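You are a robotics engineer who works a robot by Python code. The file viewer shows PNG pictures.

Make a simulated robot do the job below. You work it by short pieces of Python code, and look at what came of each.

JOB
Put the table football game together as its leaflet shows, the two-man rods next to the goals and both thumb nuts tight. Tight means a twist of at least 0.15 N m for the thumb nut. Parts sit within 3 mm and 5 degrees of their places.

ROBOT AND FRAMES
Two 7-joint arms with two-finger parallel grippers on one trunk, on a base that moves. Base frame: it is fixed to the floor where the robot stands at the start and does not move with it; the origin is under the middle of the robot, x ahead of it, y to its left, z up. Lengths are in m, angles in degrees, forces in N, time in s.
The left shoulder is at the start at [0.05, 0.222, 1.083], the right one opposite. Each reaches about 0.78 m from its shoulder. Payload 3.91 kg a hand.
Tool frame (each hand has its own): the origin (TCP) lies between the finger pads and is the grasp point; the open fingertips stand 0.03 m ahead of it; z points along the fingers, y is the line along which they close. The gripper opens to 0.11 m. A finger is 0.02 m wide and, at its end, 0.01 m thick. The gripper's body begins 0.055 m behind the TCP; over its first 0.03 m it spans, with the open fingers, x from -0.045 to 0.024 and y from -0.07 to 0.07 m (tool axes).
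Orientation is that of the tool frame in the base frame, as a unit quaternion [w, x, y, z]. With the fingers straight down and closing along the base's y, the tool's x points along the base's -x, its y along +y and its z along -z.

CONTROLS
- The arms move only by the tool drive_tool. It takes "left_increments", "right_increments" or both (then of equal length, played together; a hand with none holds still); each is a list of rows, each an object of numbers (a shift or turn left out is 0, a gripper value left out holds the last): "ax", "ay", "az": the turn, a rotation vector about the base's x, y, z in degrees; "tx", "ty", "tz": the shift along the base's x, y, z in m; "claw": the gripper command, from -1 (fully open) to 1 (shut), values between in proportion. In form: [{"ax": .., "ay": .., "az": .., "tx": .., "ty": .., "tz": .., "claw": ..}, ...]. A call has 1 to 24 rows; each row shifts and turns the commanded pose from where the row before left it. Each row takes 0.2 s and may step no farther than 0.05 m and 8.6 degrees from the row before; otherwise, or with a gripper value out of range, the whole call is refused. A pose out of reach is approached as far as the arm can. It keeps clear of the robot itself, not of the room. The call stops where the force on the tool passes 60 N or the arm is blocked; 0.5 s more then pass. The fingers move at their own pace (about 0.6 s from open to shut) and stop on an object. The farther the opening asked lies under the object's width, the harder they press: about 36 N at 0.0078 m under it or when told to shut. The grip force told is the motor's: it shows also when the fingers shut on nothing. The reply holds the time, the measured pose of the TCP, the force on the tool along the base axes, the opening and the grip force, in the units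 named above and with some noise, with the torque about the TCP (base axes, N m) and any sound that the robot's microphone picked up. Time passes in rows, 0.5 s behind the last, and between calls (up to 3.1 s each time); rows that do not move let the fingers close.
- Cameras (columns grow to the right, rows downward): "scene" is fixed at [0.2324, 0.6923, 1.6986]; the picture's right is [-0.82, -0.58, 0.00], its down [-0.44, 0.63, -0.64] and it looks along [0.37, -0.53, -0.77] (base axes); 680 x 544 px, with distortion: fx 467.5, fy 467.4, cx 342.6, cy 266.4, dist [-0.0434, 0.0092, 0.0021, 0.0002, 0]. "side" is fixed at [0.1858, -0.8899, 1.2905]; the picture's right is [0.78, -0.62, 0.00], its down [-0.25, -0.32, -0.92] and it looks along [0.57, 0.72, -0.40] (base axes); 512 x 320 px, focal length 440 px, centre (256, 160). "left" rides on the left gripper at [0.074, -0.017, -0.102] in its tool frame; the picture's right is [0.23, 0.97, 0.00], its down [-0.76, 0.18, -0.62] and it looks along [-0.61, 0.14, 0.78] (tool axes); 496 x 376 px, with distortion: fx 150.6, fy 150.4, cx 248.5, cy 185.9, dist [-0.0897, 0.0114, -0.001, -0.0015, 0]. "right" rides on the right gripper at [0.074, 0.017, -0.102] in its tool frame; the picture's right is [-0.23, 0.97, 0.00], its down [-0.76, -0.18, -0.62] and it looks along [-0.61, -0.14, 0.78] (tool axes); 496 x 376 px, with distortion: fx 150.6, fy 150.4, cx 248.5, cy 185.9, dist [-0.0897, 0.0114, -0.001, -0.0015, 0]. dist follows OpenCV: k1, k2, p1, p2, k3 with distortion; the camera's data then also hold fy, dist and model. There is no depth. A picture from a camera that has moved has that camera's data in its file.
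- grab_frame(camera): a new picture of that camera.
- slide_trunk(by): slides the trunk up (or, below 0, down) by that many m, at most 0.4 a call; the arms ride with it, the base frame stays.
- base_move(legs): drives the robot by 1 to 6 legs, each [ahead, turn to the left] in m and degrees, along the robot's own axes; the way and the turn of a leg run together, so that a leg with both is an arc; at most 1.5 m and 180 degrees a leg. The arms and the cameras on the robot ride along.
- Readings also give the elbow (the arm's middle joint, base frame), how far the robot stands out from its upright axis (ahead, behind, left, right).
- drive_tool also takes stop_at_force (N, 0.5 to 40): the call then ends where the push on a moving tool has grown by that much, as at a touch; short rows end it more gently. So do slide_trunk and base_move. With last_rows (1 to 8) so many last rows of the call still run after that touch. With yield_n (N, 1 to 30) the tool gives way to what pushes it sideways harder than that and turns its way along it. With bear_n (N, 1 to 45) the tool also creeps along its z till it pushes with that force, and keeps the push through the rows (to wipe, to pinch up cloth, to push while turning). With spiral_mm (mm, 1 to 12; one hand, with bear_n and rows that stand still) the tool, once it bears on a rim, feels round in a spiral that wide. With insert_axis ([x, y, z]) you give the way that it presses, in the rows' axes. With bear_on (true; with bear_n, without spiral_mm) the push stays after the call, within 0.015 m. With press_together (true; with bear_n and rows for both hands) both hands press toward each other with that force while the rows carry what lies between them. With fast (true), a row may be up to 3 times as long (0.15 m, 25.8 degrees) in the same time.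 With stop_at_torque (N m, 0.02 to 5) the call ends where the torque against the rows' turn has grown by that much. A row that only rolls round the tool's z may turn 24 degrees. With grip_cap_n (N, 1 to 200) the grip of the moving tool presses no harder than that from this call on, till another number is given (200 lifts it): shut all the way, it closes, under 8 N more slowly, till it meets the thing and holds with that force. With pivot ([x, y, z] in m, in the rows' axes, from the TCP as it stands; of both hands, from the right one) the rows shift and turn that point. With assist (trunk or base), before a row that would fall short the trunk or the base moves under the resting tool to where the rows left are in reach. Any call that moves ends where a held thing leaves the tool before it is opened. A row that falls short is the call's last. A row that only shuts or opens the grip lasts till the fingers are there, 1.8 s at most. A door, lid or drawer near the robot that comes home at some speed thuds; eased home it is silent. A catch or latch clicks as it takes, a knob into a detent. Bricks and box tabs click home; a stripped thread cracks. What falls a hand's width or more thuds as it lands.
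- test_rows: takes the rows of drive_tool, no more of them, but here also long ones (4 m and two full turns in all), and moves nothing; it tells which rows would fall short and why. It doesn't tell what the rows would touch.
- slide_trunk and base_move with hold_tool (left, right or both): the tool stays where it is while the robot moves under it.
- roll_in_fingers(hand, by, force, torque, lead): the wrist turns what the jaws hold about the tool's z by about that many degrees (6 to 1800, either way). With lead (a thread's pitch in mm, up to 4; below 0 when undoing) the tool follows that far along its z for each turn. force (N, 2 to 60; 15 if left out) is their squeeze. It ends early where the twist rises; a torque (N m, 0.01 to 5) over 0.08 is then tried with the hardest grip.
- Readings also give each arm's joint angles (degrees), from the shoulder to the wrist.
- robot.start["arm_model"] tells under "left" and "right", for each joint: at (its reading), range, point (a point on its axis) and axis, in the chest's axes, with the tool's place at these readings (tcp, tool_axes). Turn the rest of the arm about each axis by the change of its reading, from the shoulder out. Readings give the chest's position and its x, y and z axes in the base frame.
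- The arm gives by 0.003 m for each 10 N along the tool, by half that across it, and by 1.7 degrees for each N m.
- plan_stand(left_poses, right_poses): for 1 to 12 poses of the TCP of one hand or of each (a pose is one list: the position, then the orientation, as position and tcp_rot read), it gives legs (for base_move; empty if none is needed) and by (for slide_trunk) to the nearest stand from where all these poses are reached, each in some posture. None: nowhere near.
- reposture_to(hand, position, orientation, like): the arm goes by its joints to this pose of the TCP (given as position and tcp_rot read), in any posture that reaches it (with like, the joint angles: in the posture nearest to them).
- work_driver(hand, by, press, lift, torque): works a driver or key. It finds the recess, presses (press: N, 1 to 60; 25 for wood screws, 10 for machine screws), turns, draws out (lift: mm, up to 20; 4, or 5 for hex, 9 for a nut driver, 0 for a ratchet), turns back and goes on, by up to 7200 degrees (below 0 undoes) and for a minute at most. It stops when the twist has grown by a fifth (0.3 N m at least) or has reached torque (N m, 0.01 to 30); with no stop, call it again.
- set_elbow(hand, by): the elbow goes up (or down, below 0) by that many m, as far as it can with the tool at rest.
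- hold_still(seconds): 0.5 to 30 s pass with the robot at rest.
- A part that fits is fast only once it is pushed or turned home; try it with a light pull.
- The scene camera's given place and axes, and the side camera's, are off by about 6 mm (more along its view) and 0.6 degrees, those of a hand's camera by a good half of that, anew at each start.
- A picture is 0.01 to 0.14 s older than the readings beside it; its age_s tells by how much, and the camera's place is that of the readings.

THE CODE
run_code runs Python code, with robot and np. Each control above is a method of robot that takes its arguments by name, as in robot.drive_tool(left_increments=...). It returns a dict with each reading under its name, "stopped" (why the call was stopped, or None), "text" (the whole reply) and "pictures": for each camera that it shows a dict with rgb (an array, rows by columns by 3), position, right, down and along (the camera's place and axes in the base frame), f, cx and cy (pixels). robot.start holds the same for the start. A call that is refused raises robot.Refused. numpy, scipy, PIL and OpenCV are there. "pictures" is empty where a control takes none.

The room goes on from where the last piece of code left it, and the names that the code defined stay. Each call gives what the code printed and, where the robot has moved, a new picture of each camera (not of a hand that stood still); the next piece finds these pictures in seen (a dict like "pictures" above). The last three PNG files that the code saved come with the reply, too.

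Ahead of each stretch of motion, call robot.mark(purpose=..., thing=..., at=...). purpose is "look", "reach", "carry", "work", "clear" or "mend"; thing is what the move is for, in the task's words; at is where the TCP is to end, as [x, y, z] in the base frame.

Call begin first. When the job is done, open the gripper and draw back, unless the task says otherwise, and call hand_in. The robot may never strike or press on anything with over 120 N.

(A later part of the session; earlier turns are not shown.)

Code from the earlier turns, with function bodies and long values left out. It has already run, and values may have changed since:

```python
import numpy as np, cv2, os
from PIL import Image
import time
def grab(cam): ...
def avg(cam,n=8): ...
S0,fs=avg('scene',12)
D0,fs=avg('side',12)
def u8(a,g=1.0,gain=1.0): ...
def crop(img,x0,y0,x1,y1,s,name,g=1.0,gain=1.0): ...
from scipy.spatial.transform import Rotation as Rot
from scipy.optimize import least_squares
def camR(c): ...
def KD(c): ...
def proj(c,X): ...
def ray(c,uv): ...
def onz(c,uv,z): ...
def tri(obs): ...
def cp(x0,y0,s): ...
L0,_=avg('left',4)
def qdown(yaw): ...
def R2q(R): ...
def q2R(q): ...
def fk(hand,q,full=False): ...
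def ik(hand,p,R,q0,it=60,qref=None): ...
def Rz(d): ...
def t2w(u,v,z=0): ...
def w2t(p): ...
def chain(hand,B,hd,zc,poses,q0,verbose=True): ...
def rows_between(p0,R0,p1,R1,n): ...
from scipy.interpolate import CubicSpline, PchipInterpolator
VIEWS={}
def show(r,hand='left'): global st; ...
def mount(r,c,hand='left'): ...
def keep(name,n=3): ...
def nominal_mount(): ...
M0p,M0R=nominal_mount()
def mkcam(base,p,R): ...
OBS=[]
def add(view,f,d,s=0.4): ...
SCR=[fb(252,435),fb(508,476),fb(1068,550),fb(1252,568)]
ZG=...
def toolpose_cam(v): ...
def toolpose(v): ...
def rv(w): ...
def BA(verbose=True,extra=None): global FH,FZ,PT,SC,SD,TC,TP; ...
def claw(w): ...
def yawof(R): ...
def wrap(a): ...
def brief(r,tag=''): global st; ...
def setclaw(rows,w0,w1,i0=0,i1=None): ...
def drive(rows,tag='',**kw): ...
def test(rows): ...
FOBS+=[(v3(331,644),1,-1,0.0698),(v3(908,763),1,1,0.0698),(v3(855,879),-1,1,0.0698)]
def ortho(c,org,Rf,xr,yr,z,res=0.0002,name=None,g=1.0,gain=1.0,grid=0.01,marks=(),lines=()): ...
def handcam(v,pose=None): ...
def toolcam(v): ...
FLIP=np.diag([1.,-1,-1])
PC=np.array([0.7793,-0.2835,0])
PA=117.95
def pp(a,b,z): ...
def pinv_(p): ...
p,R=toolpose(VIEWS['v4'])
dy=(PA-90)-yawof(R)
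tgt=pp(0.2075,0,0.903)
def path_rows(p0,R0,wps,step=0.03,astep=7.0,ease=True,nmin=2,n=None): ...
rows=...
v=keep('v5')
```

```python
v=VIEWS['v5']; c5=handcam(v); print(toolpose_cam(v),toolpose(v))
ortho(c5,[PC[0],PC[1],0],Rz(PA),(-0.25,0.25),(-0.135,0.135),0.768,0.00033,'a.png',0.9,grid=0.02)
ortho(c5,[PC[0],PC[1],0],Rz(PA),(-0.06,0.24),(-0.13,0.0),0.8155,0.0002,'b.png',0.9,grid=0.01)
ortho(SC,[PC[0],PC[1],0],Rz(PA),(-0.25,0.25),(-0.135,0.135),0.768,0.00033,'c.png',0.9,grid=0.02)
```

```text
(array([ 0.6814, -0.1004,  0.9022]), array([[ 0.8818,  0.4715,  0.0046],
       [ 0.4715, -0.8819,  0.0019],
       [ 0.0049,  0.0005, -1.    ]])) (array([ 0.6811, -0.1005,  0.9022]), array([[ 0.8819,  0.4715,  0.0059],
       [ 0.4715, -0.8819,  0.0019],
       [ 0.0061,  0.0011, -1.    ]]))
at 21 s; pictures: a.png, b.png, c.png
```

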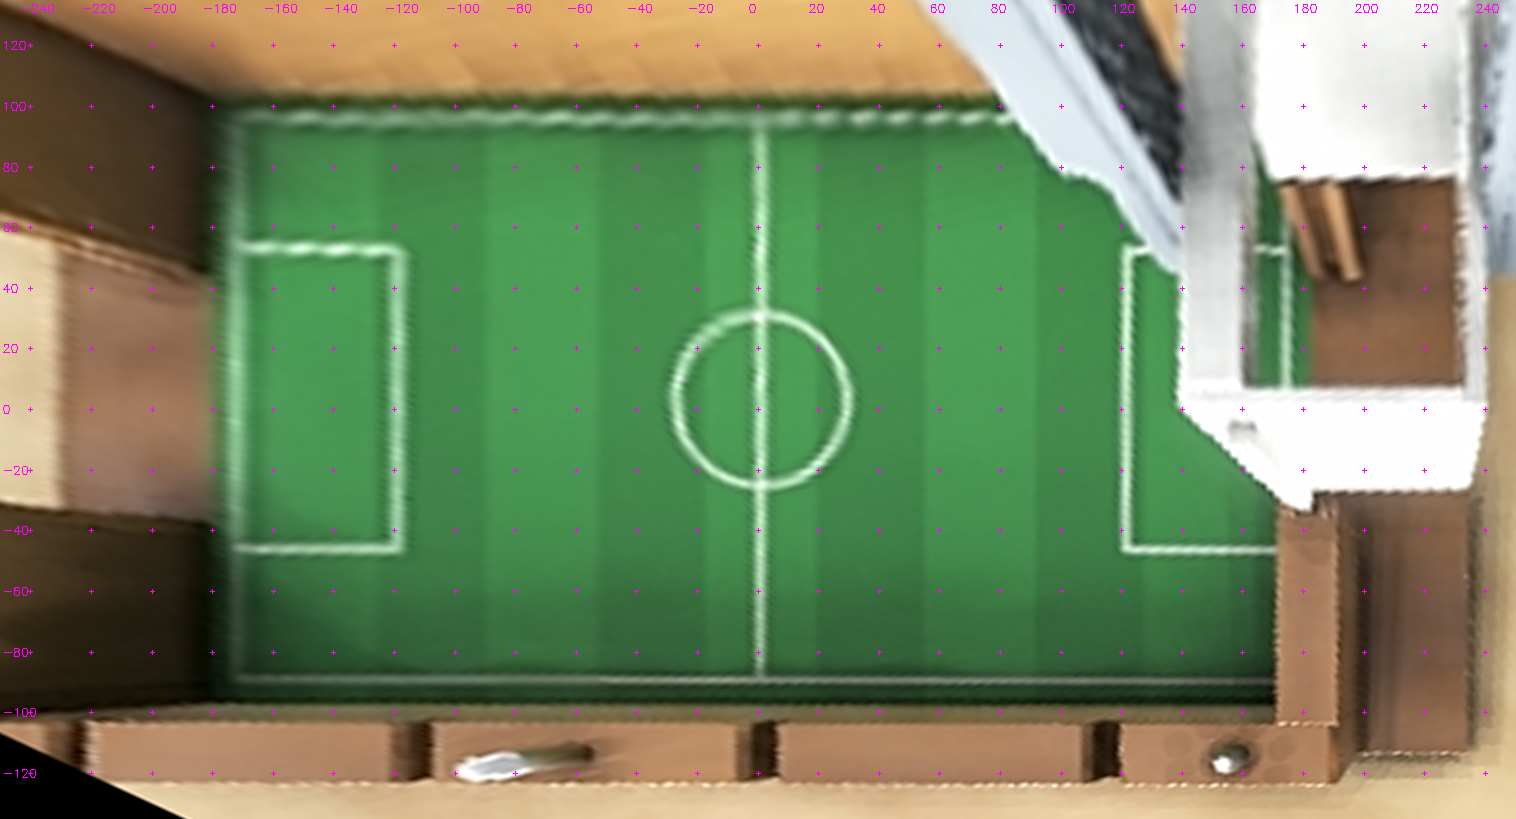

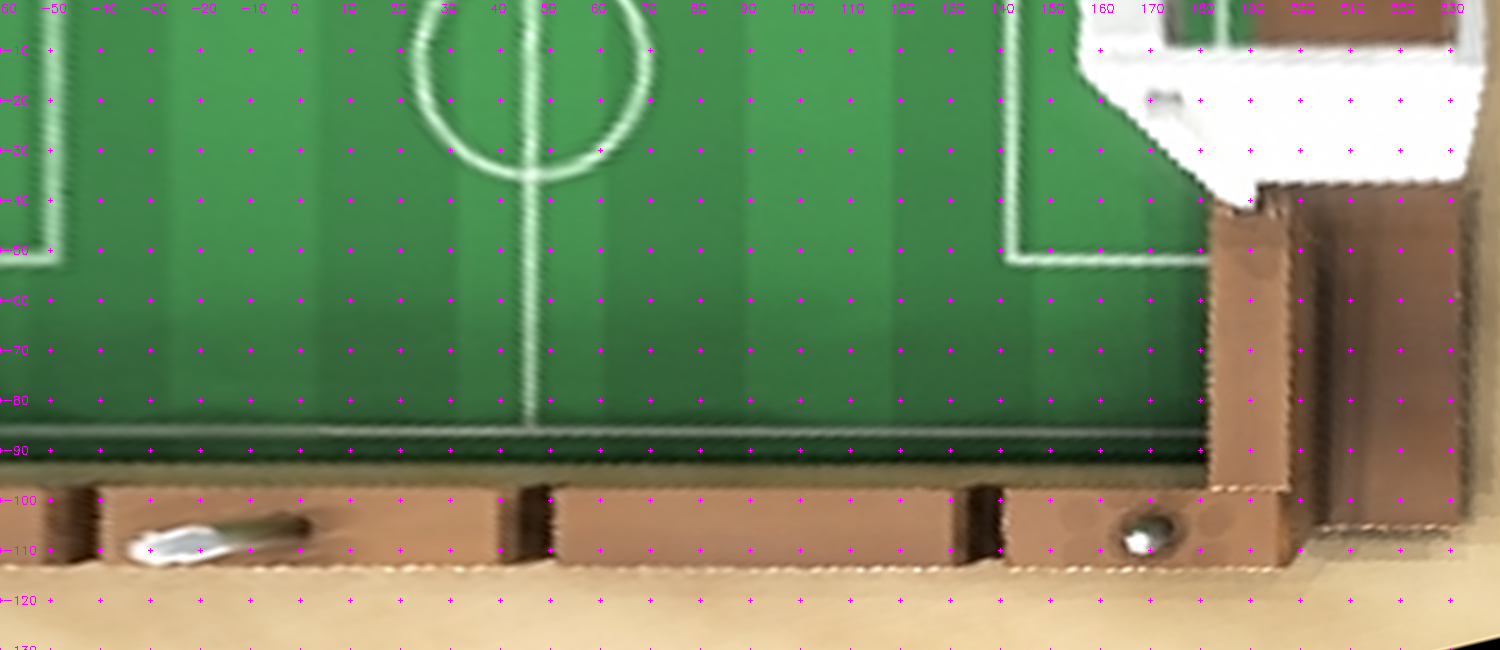

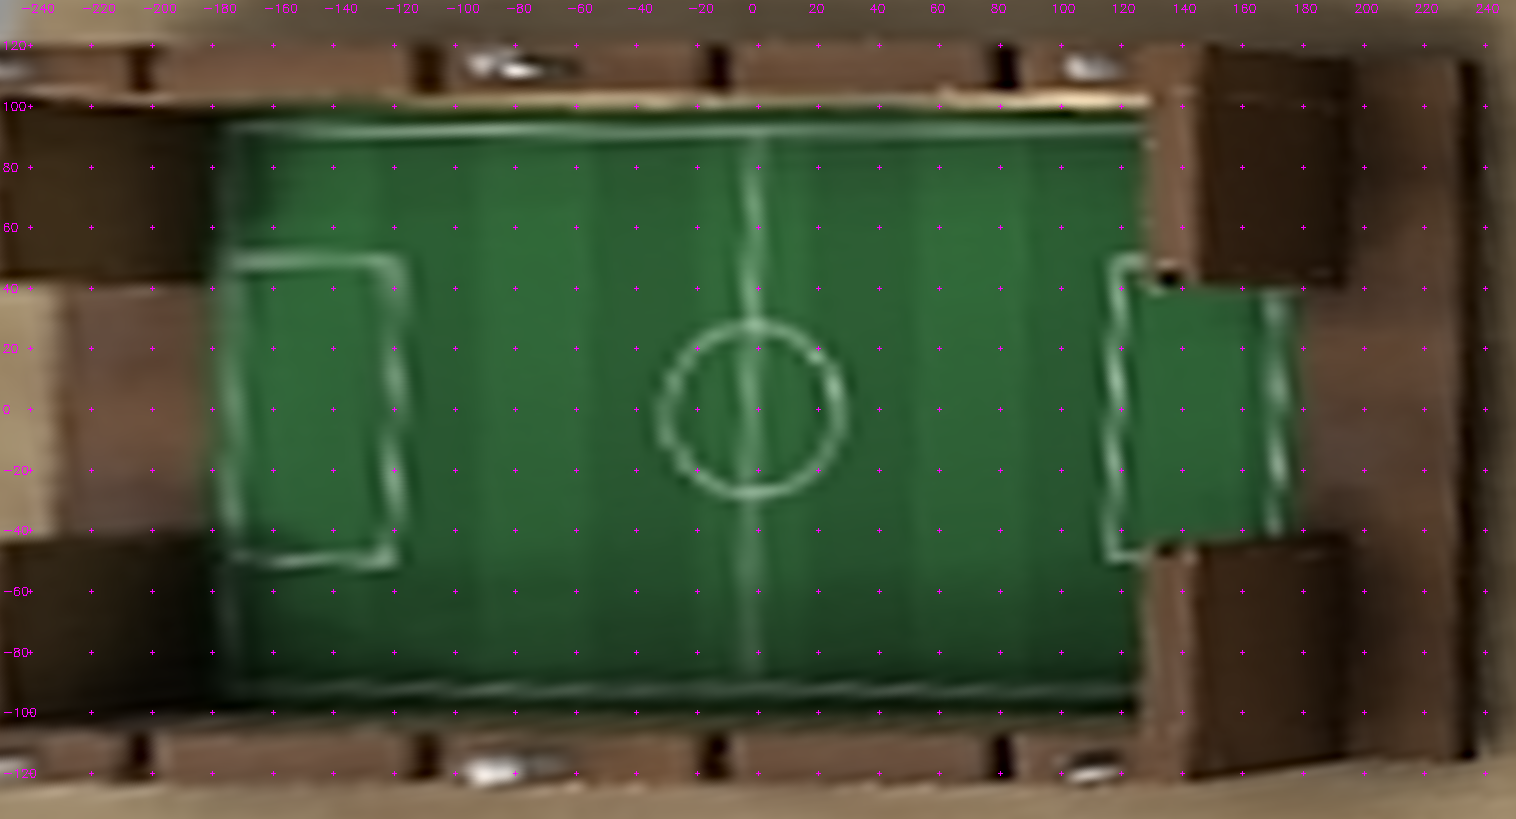

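```python
from scipy.ndimage import map_coordinates
LP=np.array([0.0925,0.173,0.120,0.0495,0.0285])  # side, goal line, box a, box b, circle r
ZF=0.768
def line_pts(lp):
    s,g,ba,bb,r=lp; P=[];N=[]
    for sg_ in(-1,1):
        for t in np.linspace(-0.95,0.95,60):
            if abs(t)>0.04: P.append((t*0.173,sg_*s));N.append((0,1))
        for t in np.linspace(-0.92,0.92,30):
            if abs(abs(t*0.0925)-0.0495)>0.006: P.append((sg_*g,t*0.0925));N.append((1,0))
        for t in np.linspace(-0.88,0.88,20): P.append((sg_*ba,t*0.0495));N.append((1,0))
        for s2 in(-1,1):
            for t in np.linspace(0.127,0.166,9): P.append((sg_*t,s2*bb));N.append((0,1))
    for t in np.linspace(-0.086,0.086,36):
        if abs(abs(t)-0.0285)>0.006: P.append((0,t));N.append((1,0))
    for a in np.radians(np.arange(0,360,10)):
        if abs(np.cos(a))>0.28: P.append((r*np.cos(a),r*np.sin(a)));N.append((np.cos(a),np.sin(a)))
    return np.c_[np.array(P),np.zeros(len(P))],np.c_[np.array(N),np.zeros(len(N))]
def samp(img,uv): return np.stack([map_coordinates(img[...,k],[uv[...,1],uv[...,0]],order=3,mode='nearest',prefilter=True) for k in range(3)],-1)
def line_meas(c,org,ang,lp,search=2.5,rmax=1.45):
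    P,N=line_pts(lp); R=Rz(ang); X=P@R.T+org; T=np.cross(N,[0,0,1])@R.T; Nw=N@R.T
    q=(X-c['position'])@camR(c).T; ok=(q[:,2]>0.02)&(np.hypot(q[:,0],q[:,1])/np.maximum(q[:,2],1e-6)<rmax*1.35)
    uv=proj(c,X); t=proj(c,X+T*1e-3)-uv; t/=np.linalg.norm(t,axis=1,keepdims=True); n=np.c_[-t[:,1],t[:,0]]
    sc=np.abs(((proj(c,X+Nw*1e-3)-uv)*n).sum(1)) # px per mm
    h,w=c['rgb'].shape[:2]; ok&=(uv[:,0]>6)&(uv[:,0]<w-7)&(uv[:,1]>6)&(uv[:,1]<h-7)
    s=np.arange(-7,7.01,0.1); img=c['rgb'].astype(np.float32)
    prof=np.mean([samp(img,uv[:,None,:]+n[:,None,:]*s[None,:,None]+t[:,None,:]*d) for d in(-1,0,1)],0)
    idx=[];UV=[]
    for i in np.where(ok)[0]:
        pr=prof[i]; wv=(pr[:,0]+pr[:,2])/2; m=np.abs(s)<=search; k=np.where(m)[0][wv[m].argmax()]
        hw=int(round(10*max(1.7,0.9+1.3*sc[i])))
        if k-hw<0 or k+hw>=len(s) or abs(s[k])>search-0.15: continue
        a,b=pr[k-hw],pr[k+hw]
        if not all(e[1]>1.22*e[0] and e[1]>1.15*e[2] for e in(a,b)): continue
        bg=np.linspace(wv[k-hw],wv[k+hw],2*hw+1); d=wv[k-hw:k+hw+1]-bg
        if d.max()<max(14,0.45*bg.mean()) or pr[k,1]<0.97*pr[k,0]: continue
        d=np.clip(d-0.25*d.max(),0,None); o=(d*s[k-hw:k+hw+1]).sum()/d.sum()
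        idx.append(i);UV.append(uv[i]+n[i]*o)
    idx=np.array(idx,int); return idx,np.array(UV).reshape(-1,2),n[idx]
def fit_pitch(v,pose=None,verbose=True,tp=0.003,rp=0.002,yp=0.005):
    p0,R0=pose if pose is not None else toolpose(v); org=np.array([PC[0],PC[1],ZF]); P,_=line_pts(LP); X=P@Rz(PA).T+org; x=np.zeros(6)
    cam=lambda x:handcam(v,(p0+x[:3],rv(x[3:])@R0))
    for srch in(4,2,1.2):
        idx,UV,n=line_meas(cam(x),org,PA,LP,srch)
        f=lambda x:np.r_[((proj(cam(x),X[idx])-UV)*n).sum(1)/0.25,x[:2]/tp,x[2]/0.0012,x[3:5]/rp,x[5]/yp]
        s=least_squares(f,x,loss='soft_l1',x_scale=1e-3); x=s.x
    e=f(x)[:len(idx)]*0.25; sd=np.sqrt(np.diag(np.linalg.inv(s.jac.T@s.jac)))
    p=p0+x[:3]; R=rv(x[3:])@R0
    if verbose: print('fit n',len(idx),'rms %.2f'%np.sqrt(np.median(e**2)*2.2),'corr',np.round(x*1000,2),'sd',np.round(sd*1000,2),'| tool in pitch',np.round(pinv_(p)*1000,2),'yaw rel %.2f'%wrap(yawof(R)-PA),'tilt(pitch ax) deg',np.round(np.degrees((Rz(-PA)@R[:,2])[:2]),2))
    v['pose']=(p,R); return p,R
p,R=fit_pitch(VIEWS['v5'])
LM={}
LM['v5']=line_meas(handcam(VIEWS['v5'],(p,R)),np.array([PC[0],PC[1],ZF]),PA,LP,1.5)
LM['scene']=line_meas(SC,np.array([PC[0],PC[1],ZF]),PA,LP,1.8)
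LM['side']=line_meas(SD,np.array([PC[0],PC[1],ZF]),PA,LP,1.8)
print({k:len(m[0]) for k,m in LM.items()})
def overlay(c,pts,box,s,name,g=1.0,gain=1.0,col=(255,0,255)):
    x0,y0,x1,y1=box; im=u8(cv2.resize(c['rgb'][y0:y1,x0:x1].astype(np.float32),None,fx=s,fy=s,interpolation=cv2.INTER_LANCZOS4),g,gain).copy()
    for u in pts: cv2.circle(im,(int(round((u[0]-x0+.5)*s-.5)),int(round((u[1]-y0+.5)*s-.5))),2,col,-1)
    Image.fromarray(im).save(name)
overlay(VIEWS['v5'],LM['v5'][1],(230,20,496,240),5,'a.png')
```

```text
fit n 255 rms 0.09 corr [ 3.29  0.1  -0.9  -1.46 -0.33  1.6 ] sd [0.17 0.12 0.28 0.92 0.94 0.34] | tool in pitch [206.25  -1.95 901.33] yaw rel -89.73 tilt(pitch ax) deg [-0.14 -0.33]
{'v5': 255, 'scene': 233, 'side': 130}
at 21 s; pictures: a.png
```

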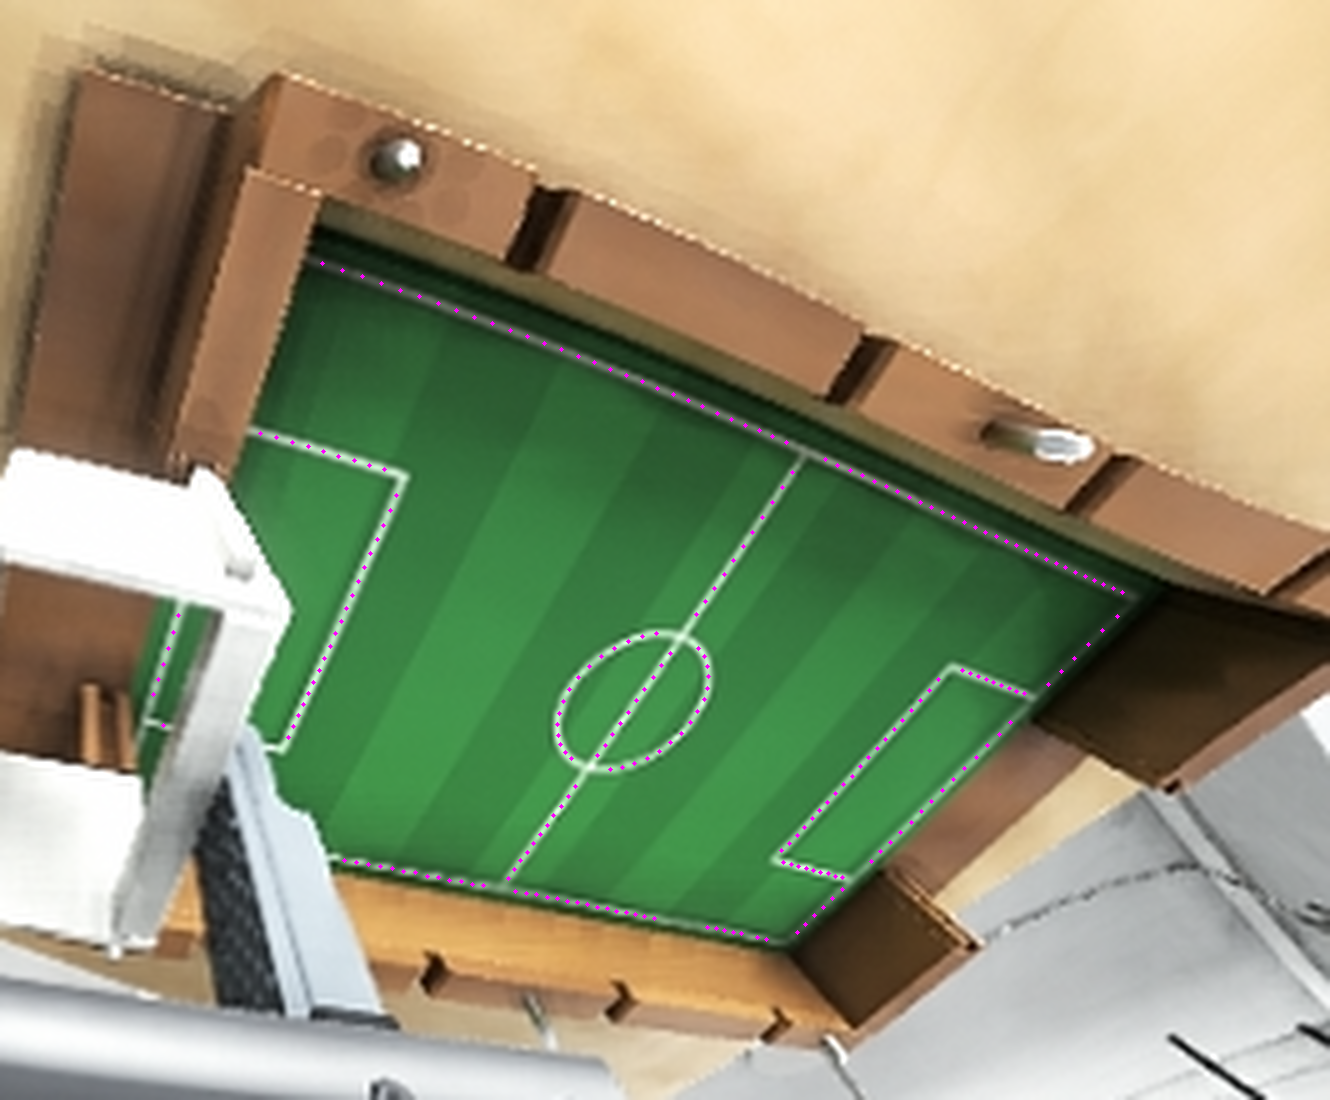

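```python
def BA(verbose=True):
    global SC,SD,TC,PT,TP,FH,FZ,PC,PA,ZF,LP
    vn=sorted(({o[0] for o in OBS}|set(LM))-{'scene','side'}); cnt={}
    for o in OBS: cnt[o[1]]=cnt.get(o[1],0)+1
    pn=sorted(k for k in cnt if cnt[k]>=2); pi={k:i for i,k in enumerate(pn)}
    tp0={k:toolpose(VIEWS[k]) for k in vn}; NB=35
    def unpack(x):
        cams={'scene':mkcam(S0,S0['position']+x[0:3],camR(S0)@rv(x[3:6]).T),'side':mkcam(D0,D0['position']+x[6:9],camR(D0)@rv(x[9:12]).T)}
        cams['side']['cx']=255.5+x[25]; cams['side']['cy']=159.5+x[25]
        mp=M0p+x[12:15]; mR=M0R@rv(x[15:18]).T; tc=mkcam(L0,mp,mR); tp={}
        for i,k in enumerate(vn):
            d=x[NB+6*i:NB+6+6*i]; p=tp0[k][0]+d[:3]; R=rv(d[3:])@tp0[k][1]; tp[k]=(p,R)
            cams[k]=mkcam(VIEWS[k],p+R@mp,mR@R.T)
        return cams,tc,tp,x[NB+6*len(vn):].reshape(-1,3)
    x0=np.zeros(NB+6*len(vn)+3*len(pn)); x0[18:24]=[0.0095,0.03,0.024,-0.063,0.0243,0.044]; x0[26:30]=[PC[0],PC[1],ZF,np.radians(PA)]; x0[30:35]=LP
    x0[12:15]=TC['position']-M0p
    cams,tc,tp,_=unpack(x0)
    for k in pn: x0[NB+6*len(vn)+3*pi[k]:][:3]=PT[k] if k in PT else tri([(cams[o[0]],o[2]) for o in OBS if o[1]==k])[0]
    grp={c:[o for o in OBS if o[0]==c and o[1] in pi] for c in cams}
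    G={c:(np.array([pi[o[1]] for o in g]),np.array([o[2] for o in g]),np.array([o[3] for o in g])) for c,g in grp.items() if g}
    Pb=line_pts(LP)[0]; LP0=LP.copy(); dP=[(line_pts(LP+1e-3*np.eye(5)[i])[0]-Pb)/1e-3 for i in range(5)]
    def res(x,det=False):
        cams,tc,tp,X=unpack(x); out=[]; dd={}
        for c,(ix,uv,s) in G.items():
            e=proj(cams[c],X[ix])-uv; out.append((e/s[:,None]).ravel()); dd[c]=e
        XL=(Pb+sum(d*(x[30+i]-LP0[i]) for i,d in enumerate(dP)))@Rz(np.degrees(x[29])).T+x[26:29]
        for c,(idx,UV,n) in LM.items():
            e=((proj(cams[c],XL[idx])-UV)*n).sum(1); out.append(e/0.4); dd['L_'+c]=e[:,None]
        e=proj(tc,[[sx*x[18],sy*w/2,x[19]] for uv,sx,sy,w in FOBS])-np.array([f[0] for f in FOBS]); out.append(e.ravel()/0.35); dd['fing']=e
        e=proj(tc,[[x[20],y,x[21]] for y in (-x[23],-x[22],x[22],x[23])])-np.array(SCR); out.append(e.ravel()/0.3); dd['scr']=e
        out+=[x[0:3]/0.005,x[3:6]/0.008,x[6:9]/0.005,x[9:12]/0.008,x[12:15]/0.003,x[15:18]/0.005,[(x[18]-0.0095)/0.001,(x[19]-0.03)/0.001,(x[20]-0.024)/0.003,x[24],x[25]/0.4]]
        for i in range(len(vn)): d=x[NB+6*i:NB+6+6*i]; out+=[d[:3]/0.0009,d[3:]/0.0015]
        for g in ZG:
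            z=np.array([X[pi[k],2] for k in g if k in pi])
            if len(z): out.append((z-z.mean())/0.0004)
        return dd if det else np.concatenate([np.ravel(o) for o in out])
    sol=least_squares(res,x0,loss='soft_l1',x_scale=1e-3,max_nfev=25); x=sol.x
    dd=res(x,True)
    cams,TC,TP,X=unpack(x); SC=cams['scene']; SD=cams['side']; PT={k:X[pi[k]] for k in pn}; FH,FZ=x[18:20]
    PC=np.array([x[26],x[27],0]); ZF=x[28]; PA=np.degrees(x[29]); LP=x[30:35].copy()
    C=np.linalg.pinv(sol.jac.T@sol.jac); sd=np.sqrt(np.diag(C))
    if verbose:
        print('scene',x[:6]*1000,'side',x[6:12]*1000); print('mount',x[12:18]*1000,'+-',sd[12:18]*1000,'fing',x[18:26])
        print('pitch',PC,ZF,PA,LP,'+-',sd[26:35]*1000)
        for i,k in enumerate(vn): print(k,np.round(x[NB+6*i:NB+6+6*i]*1000,1),TP[k][0])
        print('; '.join('%s %.2f/%.2f %s'%(c,np.sqrt((e**2).mean()),np.abs(e).max(), grp[c][np.abs(e).max(1).argmax()][1] if c in grp else '') for c,e in dd.items()))
    return cams
def blob(c,uv,r=3,dark=True):
    g=c['rgb'].astype(float).mean(2); x,y=int(round(uv[0])),int(round(uv[1]))
    for it in range(2):
        w=g[y-r:y+r+1,x-r:x+r+1]; d=(np.median(np.r_[w[0],w[-1],w[:,0],w[:,-1]])-w)*(1 if dark else -1); d=np.clip(d-0.3*d.max(),0,None)
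        yy,xx=np.mgrid[-r:r+1,-r:r+1]; o=np.array([x+(d*xx).sum()/d.sum(),y+(d*yy).sum()/d.sum()]); x,y=int(round(o[0])),int(round(o[1]))
    return o
v4=VIEWS['v4']; add('v4',None,dict(nut1=blob(v4,(316,49),5),nut2=blob(v4,(353,139),3)),0.35)
b5=cp(130,0,5)
add('v5',b5,dict(wallFL=(780,172),baseFL=(586,169),ball=(122,55)),0.5)
add('v5',None,dict(nut2=blob(VIEWS['v5'],(40,102),3)),1.0)
t0=time.time(); CAMS=BA(); print(time.time()-t0)
for k in ('wallFL','wallNL','baseFL','baseNL','pinFL','pinFR','pinNL','pinNR','studF','studN'): print(k,pinv_(PT[k])*1000)
p,R=TP['v5']; print(pinv_(p)*1000,wrap(yawof(R)-PA),np.degrees(Rz(-PA)@R[:,2]))
ortho(CAMS['v5'],[PC[0],PC[1],0],Rz(PA),(0.12,0.245),(-0.125,-0.025),PT['wallFL'][2],0.0001,'a.png',1.0,grid=0.005)
ortho(toolcam(v4),[0,0,0],FLIP,(0.02,0.07),(-0.035,0.035),-0.0115-0.0595,0.00005,'b.png',1.5,grid=0.005)
ortho(toolcam(VIEWS['v5']),[0,0,0],FLIP,(0.02,0.07),(-0.035,0.035),-0.0115-0.0595,0.00005,'c.png',1.5,grid=0.005)
```

```text
scene [ 2.2891  3.221  -5.2664 -2.9124 -2.2362  1.6948] side [ 0.4829  7.7191 -4.9441 -0.2859 -0.8352 -2.8141]
mount [ 1.6858  1.7008  2.34   -0.8922  0.8884  1.3028] +- [0.4488 0.4195 1.3072 1.3252 1.8117 1.8526] fing [ 0.0093  0.0294  0.0236 -0.0634  0.0244  0.0444  0.      0.0815]
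pitch [ 0.7766 -0.2818  0.    ] 0.7717070708020242 117.75084304932993 [0.0918 0.1717 0.1191 0.0491 0.0277] +- [1.436  1.3135 1.7518 2.2383 0.2948 0.5922 0.4106 0.1994 0.1525]
v0 [-0.2 -0.1 -0.3 -0.1  0.2  0.1] [0.341  0.2158 1.0641]
v1 [-0.   0.7  0.2  0.4 -0.2  0.6] [0.3579 0.2376 0.9996]
v2 [ 0.  -0.2 -0.5 -0.3 -0.2  0. ] [0.5692 0.0735 0.9998]
v3 [-0.4  0.   0.3  0.3  0.1  0.6] [0.5728 0.0769 0.8732]
v4 [-0.3 -0.6 -0.3 -0.2  0.1 -0.1] [0.5723 0.0773 0.8294]
v5 [ 1.2  0.1  1.2 -0.  -0.2 -1.5] [ 0.6823 -0.1004  0.9034]
scene 0.27/0.86 b4a; side 0.24/0.77 ball; v0 0.48/1.02 t3; v1 0.16/0.54 b2b; v2 0.31/1.13 g2b; v3 0.17/0.57 nut2; v4 0.09/0.18 nut2; v5 35.09/92.50 nut2; L_v5 0.10/0.35 ; L_scene 0.14/0.45 ; L_side 0.22/1.76 ; fing 0.33/0.64 ; scr 0.10/0.15 
22.475253105163574
wallFL [ 193.2282 -116.0857  816.8482]
wallNL [194.186  115.3889 816.807 ]
baseFL [ 230.5687 -115.6204  768.396 ]
baseNL [229.773  115.8638 768.4284]
pinFL [ 170.6446 -109.1607  829.508 ]
pinFR [-169.465  -110.3252  829.6546]
pinNL [169.4959 107.1815 829.5129]
pinNR [-169.1368  106.5175  829.6649]
studF [   0.0632 -108.3535  840.3237]
studN [  0.5839 106.6917 840.3242]
[204.4456  -1.0144 903.44  ] -89.7049677838256 [ -0.0693  -0.3593 -57.2946]
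at 21 s; pictures: a.png, b.png, c.png
```

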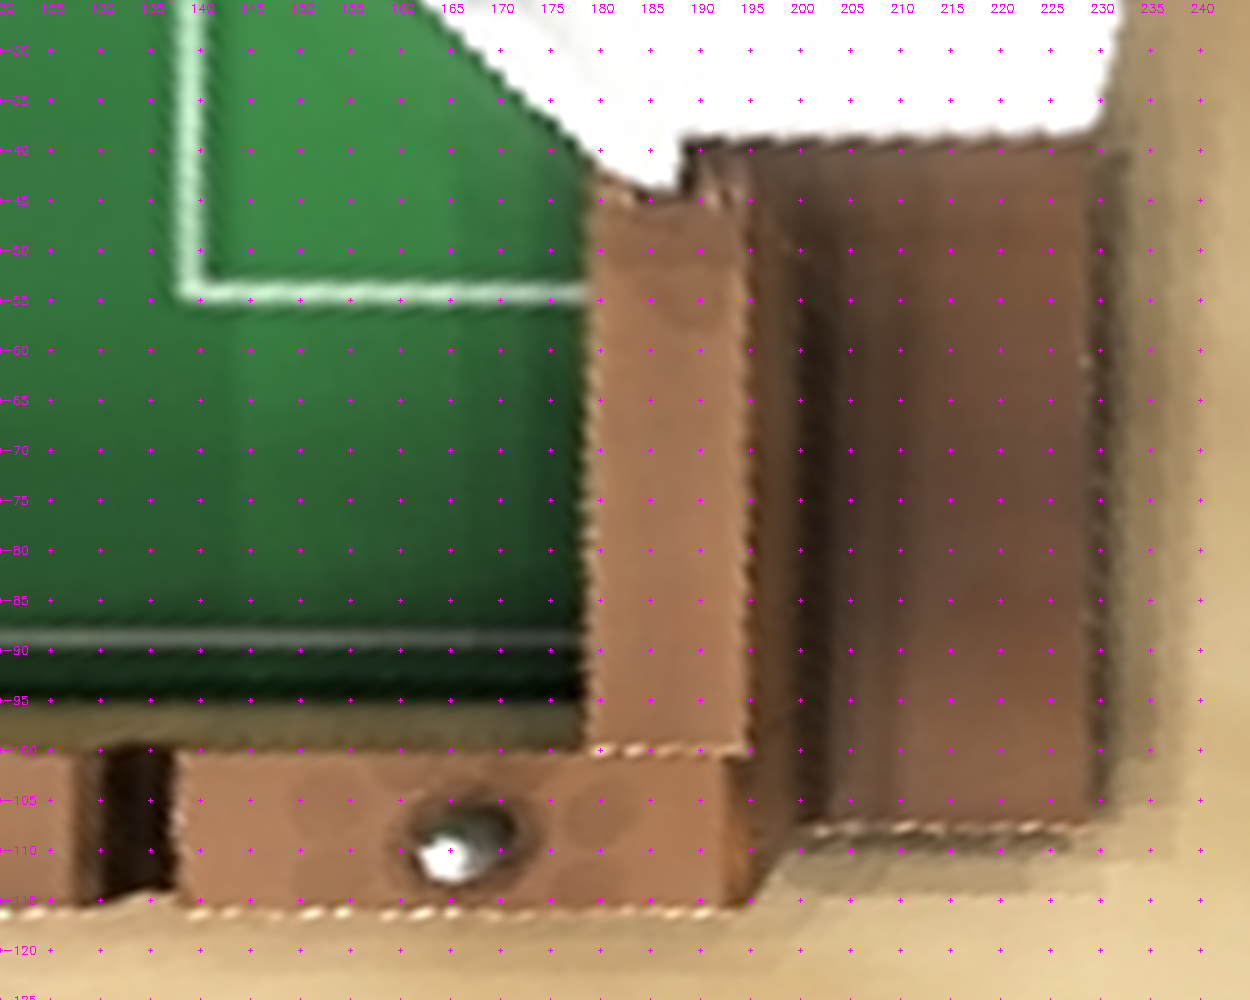

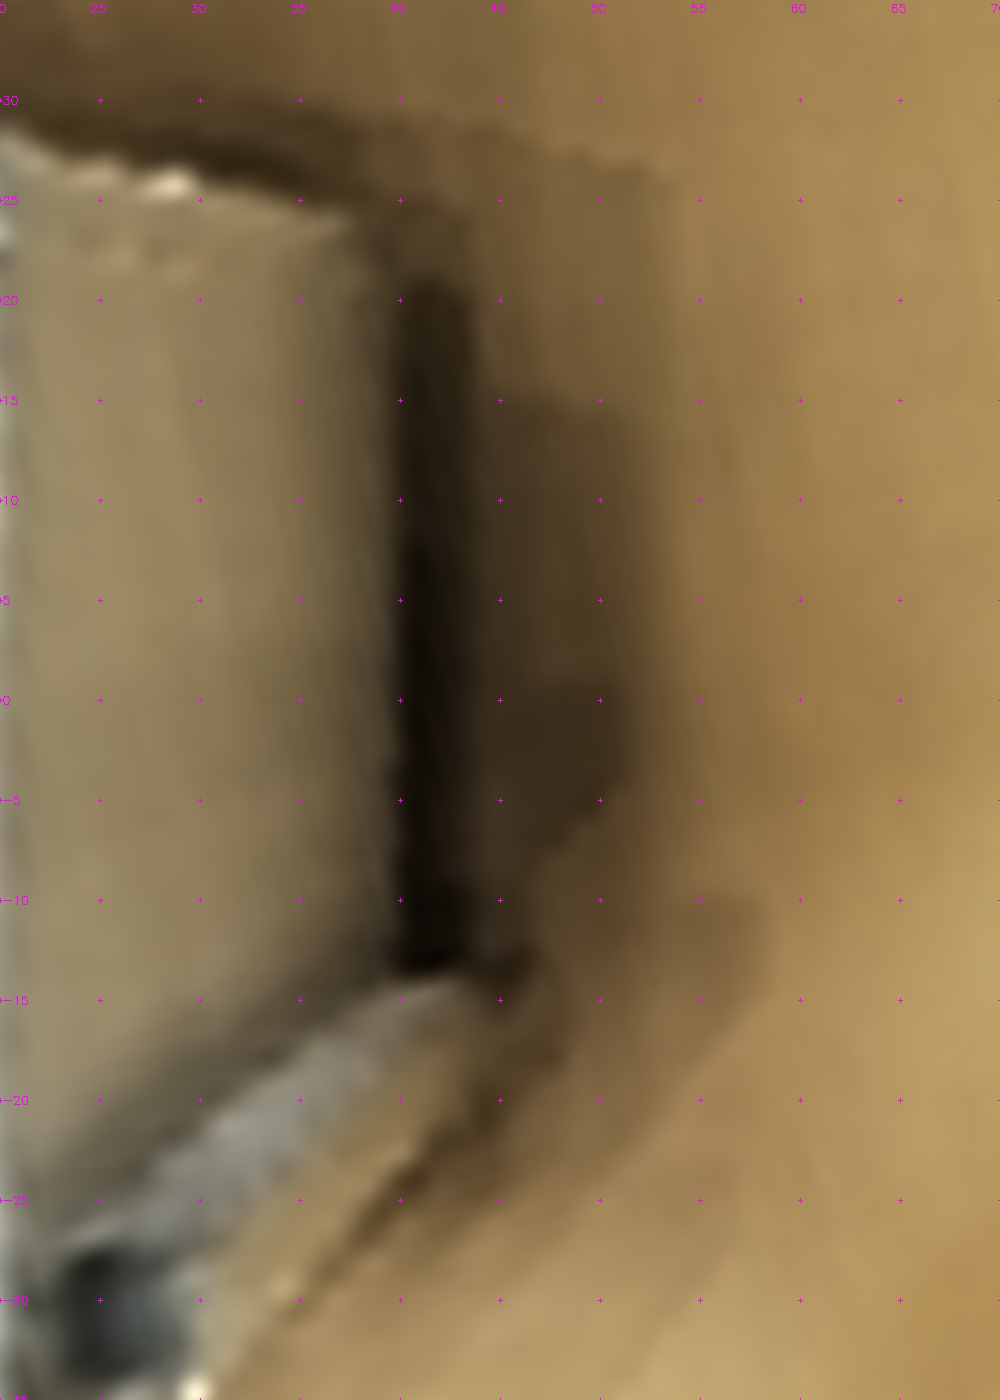

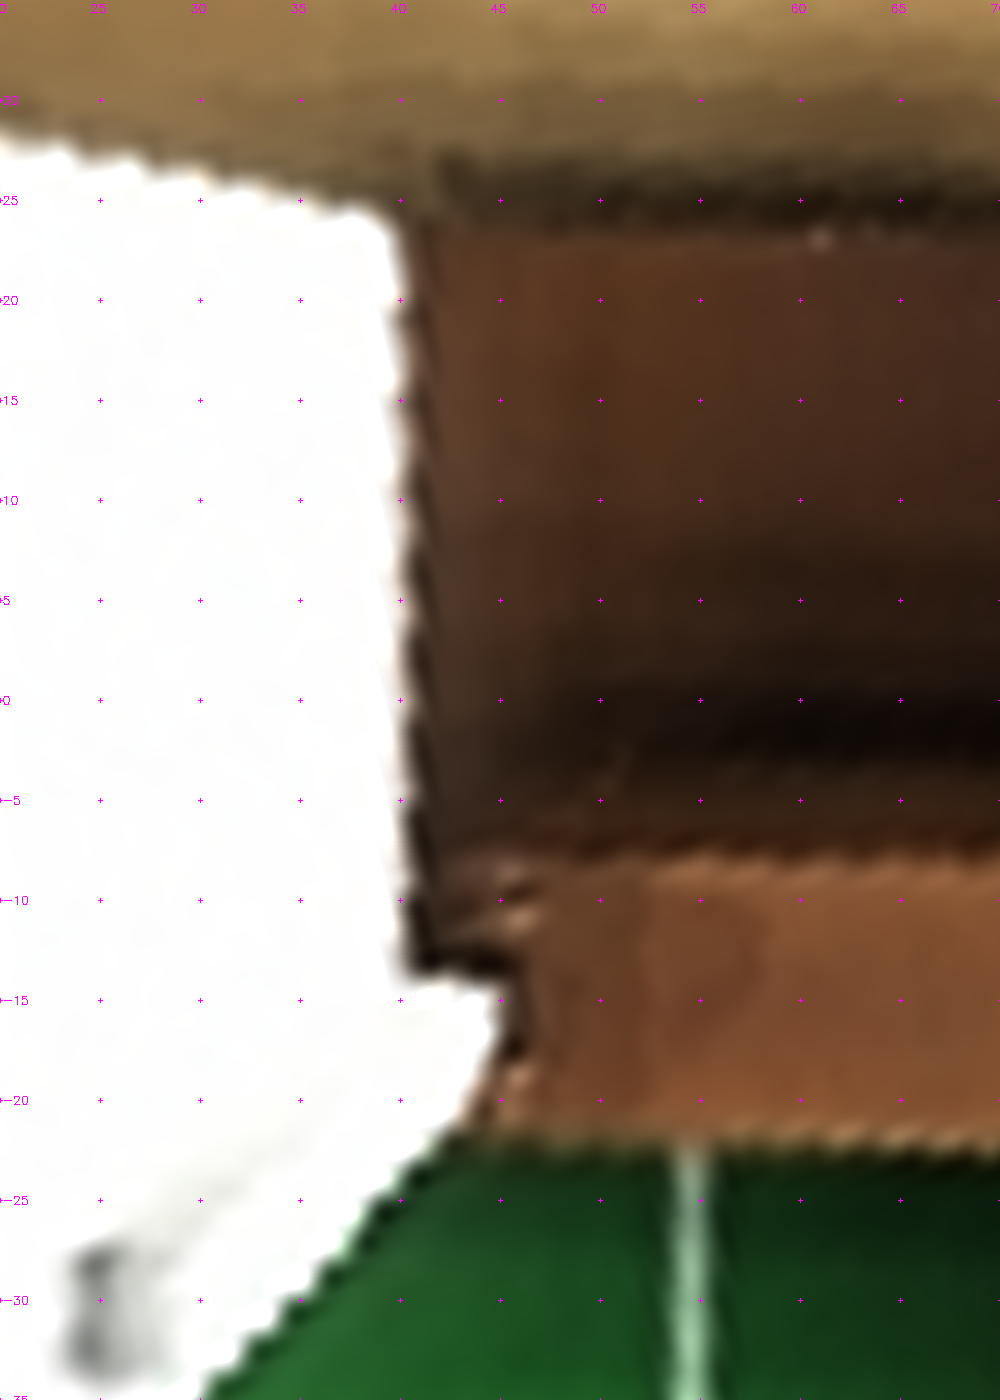

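```python
OBS=[(o[0],'nut1',o[2],o[3]) if (o[0]=='v5' and o[1]=='nut2') else o for o in OBS]
OBS=[o if not o[1].startswith('base') else (o[0],o[1],o[2],1.0) for o in OBS]
CAMS=BA()
for k in ('wallFL','wallNL','baseFL','baseNL','pinFL','pinFR','pinNL','pinNR','studF','studN'): print(k,pinv_(PT[k])*1000)
print(PT['g1a'],PT['nut1'],PT['t1'],PT['rail1mid'])
p,R=TP['v5']; print(pinv_(p)*1000,wrap(yawof(R)-PA),np.degrees(Rz(-PA)@R[:,2]))
ortho(CAMS['v5'],[PC[0],PC[1],0],Rz(PA),(0.12,0.245),(-0.125,-0.025),PT['wallFL'][2],0.0001,'a.png',1.0,grid=0.005)
ortho(CAMS['v5'],[PC[0],PC[1],0],Rz(PA),(0.16,0.22),(0.02,0.07),ZF,0.00006,'b.png',0.8,grid=0.005)
crop(VIEWS['v4']['rgb'],255,100,295,150,25,'c.png',1.0,1.0)
```

```text
scene [ 2.1794  3.3974 -5.9946 -3.5175 -2.2703  2.2263] side [ 1.2135  5.6778 -4.8957  0.4048 -0.4467 -1.741 ]
mount [ 1.6362  1.5396  2.3584 -1.9636  1.1412  0.6951] +- [0.4466 0.4168 1.3146 1.3773 1.8135 1.8402] fing [ 0.0093  0.0294  0.0234 -0.0632  0.0245  0.0446 -0.      0.0622]
pitch [ 0.7772 -0.2822  0.    ] 0.771319963567027 117.81502802144738 [0.0918 0.1719 0.1193 0.0491 0.0277] +- [1.4788 1.325  1.695  2.1038 0.2986 0.5977 0.4135 0.2009 0.1532]
v0 [-0.1 -0.2 -0.3 -0.2  0.1  0.1] [0.3411 0.2157 1.0641]
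v1 [ 0.   0.6  0.2  0.2 -0.2  0.8] [0.3579 0.2375 0.9996]
v2 [-0.1 -0.2 -0.5 -0.2 -0.1 -0.2] [0.5691 0.0736 0.9998]
v3 [-0.5  0.2  0.3  0.4  0.3  0.1] [0.5727 0.0771 0.8732]
v4 [-0.3 -0.2  0.1  0.  -0.   0.1] [0.5723 0.0776 0.8298]
v5 [ 1.5 -0.3  0.4 -0.9 -0.3 -0.8] [ 0.6826 -0.1008  0.9026]
scene 0.26/0.87 b4a; side 0.23/0.89 g1a; v0 0.49/1.00 t3; v1 0.17/0.50 b2b; v2 0.30/1.06 g2b; v3 0.13/0.40 t1; v4 0.05/0.07 nut1; v5 0.19/0.33 ball; L_v5 0.09/0.37 ; L_scene 0.14/0.46 ; L_side 0.22/1.74 ; fing 0.33/0.66 ; scr 0.12/0.18 
wallFL [ 193.3847 -115.9303  816.5883]
wallNL [194.5106 115.2928 816.5368]
baseFL [ 230.6448 -115.4534  767.9044]
baseNL [230.1467 115.7194 767.9276]
pinFL [ 170.8269 -109.3619  829.1502]
pinFR [-169.716  -110.301   829.2873]
pinNL [169.7845 107.0585 829.1512]
pinNR [-169.3709  106.6905  829.2942]
studF [   0.0036 -108.4624  839.9559]
studN [  0.5863 106.6906 839.949 ]
[0.5855 0.0344 0.8207] [0.5159 0.1728 0.7735] [0.7323 0.2704 0.8131] [ 1.0686 -0.2932  0.7737]
[204.6474  -0.9972 902.5769] -89.72894192154932 [ -0.1129  -0.341  -57.2947]
at 21 s; pictures: a.png, b.png, c.png
```

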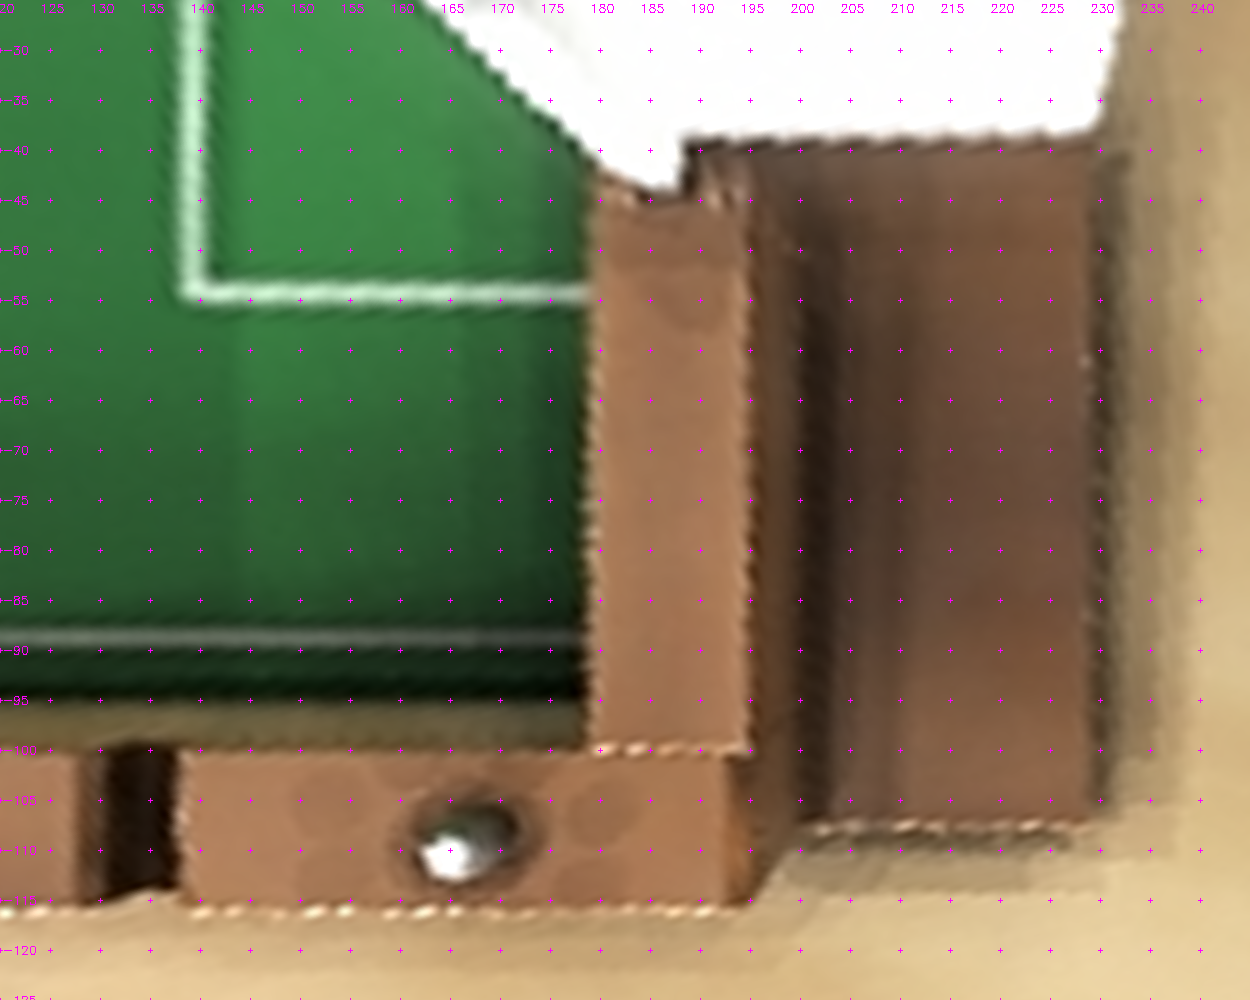

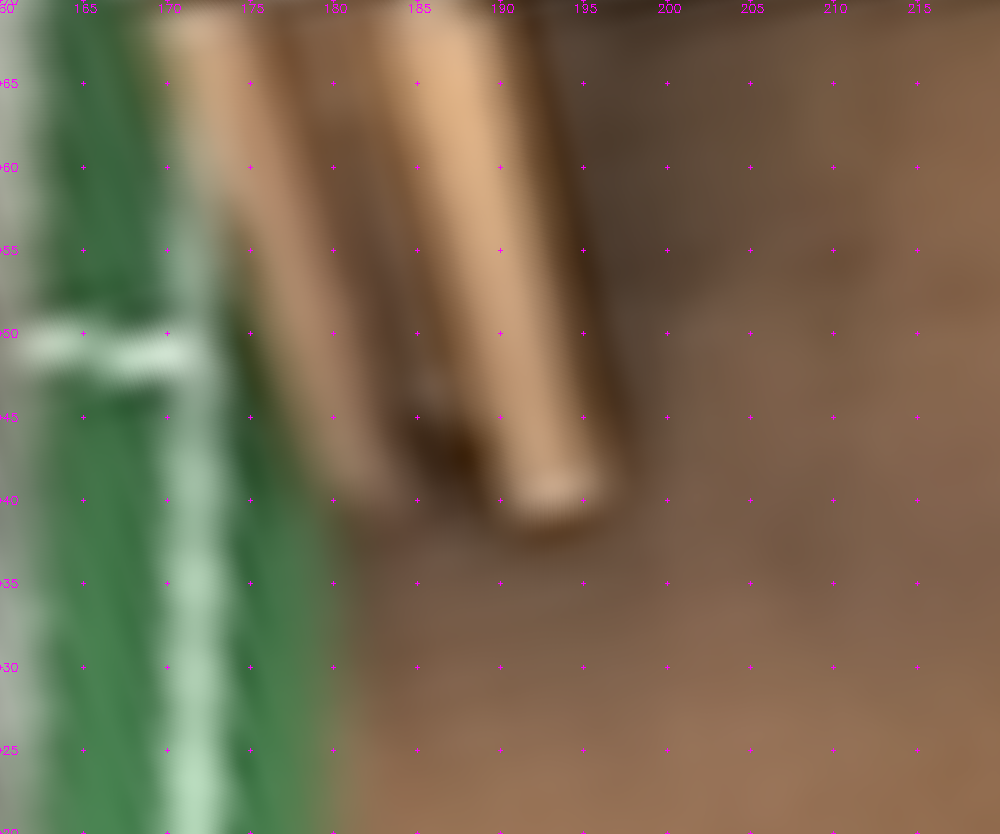

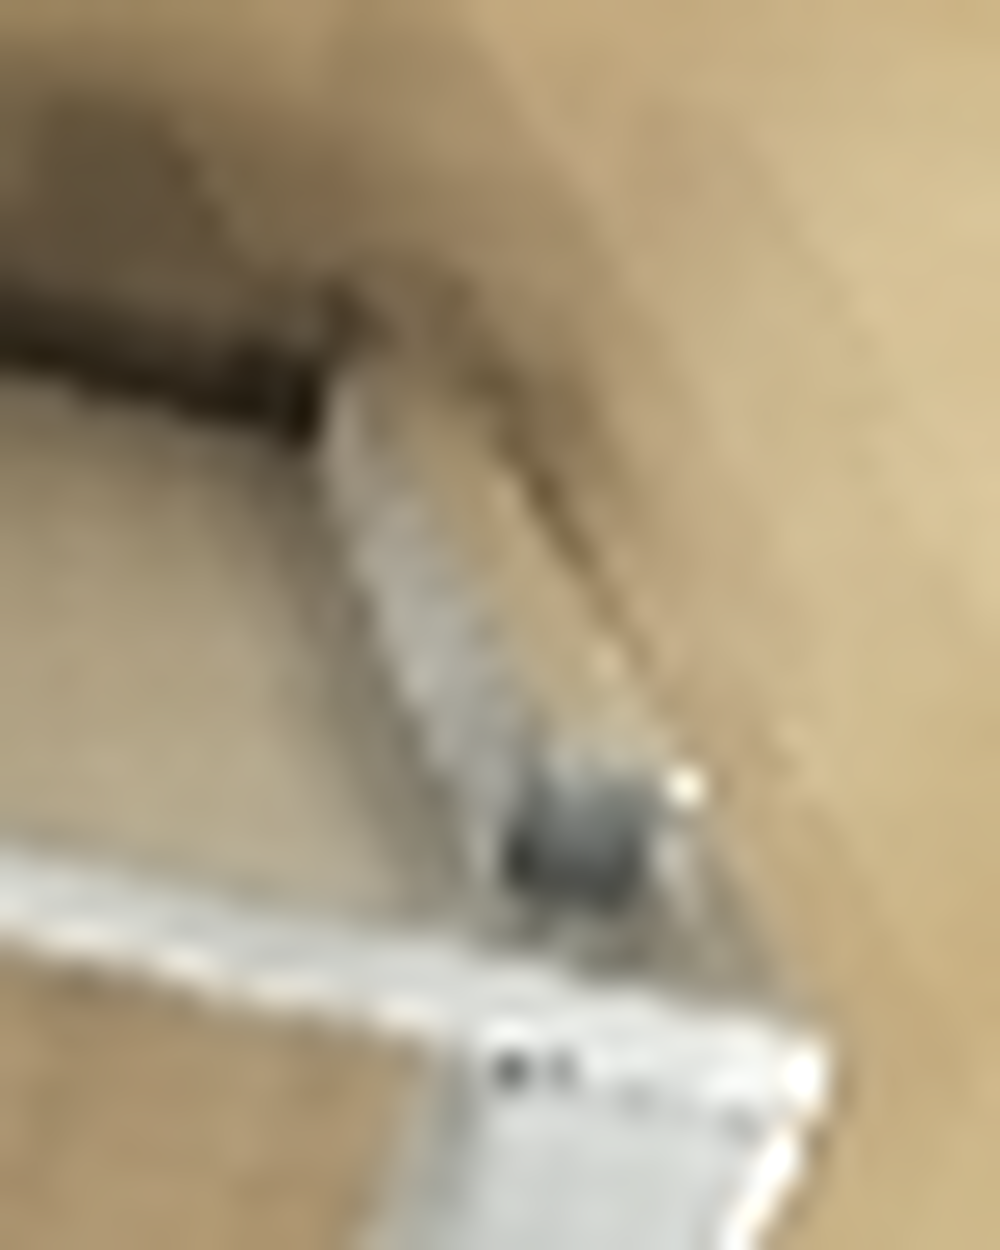

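```python
def to_pose(p,R,pt,Rt,**kw):
    return path_rows(p,None,[(pt,np.degrees(Rot.from_matrix(Rt@R.T).as_rotvec()))],**kw)
p,R=TP['v5']
rows=to_pose(p,R,pp(0.2032,0.0008,0.8895),qdown(PA-90),step=0.006)
print(rows)
drive(rows)
v=keep('v6'); p,R=fit_pitch(v)
ortho(handcam(v,(p,R)),[PC[0],PC[1],0],Rz(PA),(0.16,0.24),(-0.075,-0.015),0.8166,0.00007,'a.png',1.0,grid=0.005)
```

```text
[{'tx': -9.998364905572377e-05, 'ty': -0.000231744117043714, 'tz': -0.0014302875986657027, 'ax': -0.006387189220918955, 'ay': 0.038770105708728284, 'az': -0.02960964967016204}, {'tx': -0.00021425067654801122, 'ty': -0.0004965945365222324, 'tz': -0.003064901997140601, 'ax': -0.013686834044826103, 'ay': 0.08307879794727348, 'az': -0.0634492492932033}, {'tx': -0.00028566756873071864, 'ty': -0.0006621260486963237, 'tz': -0.00408653599618769, 'ax': -0.018249112059768598, 'ay': 0.11077173059636748, 'az': -0.08459899905760658}, {'tx': -0.00021425067654812224, 'ty': -0.0004965945365222602, 'tz': -0.003064901997140823, 'ax': -0.013686834044826556, 'ay': 0.08307879794727617, 'az': -0.06344924929320539}, {'tx': -9.998364905572377e-05, 'ty': -0.000231744117043714, 'tz': -0.0014302875986657027, 'ax': -0.006387189220919134, 'ay': 0.03877010570872933, 'az': -0.029609649670162903}]
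 t 22.2 stopped None p [0.6809, -0.1025, 0.8899] yaw 27.66 z [ 0.001  -0.0039] F [-0.6, 0.1, -0.6] M [0.01, -0.04, 0.02] w 0.0413 gf 0.1 q [95.9, 23.9, -99.6, 76.5, 97.1, -84.2, -80.5] base [0.1509, -0.0286, -20.3] chest z 1.0798
fit n 263 rms 0.08 corr [ 1.86  0.42  1.14 -0.73  0.94  0.61] sd [0.15 0.11 0.22 0.81 0.89 0.31] | tool in pitch [203.16  -0.64 890.47] yaw rel -90.19 tilt(pitch ax) deg [-0.17  0.19]
at 23 s; pictures: scene, left, side, a.png
```

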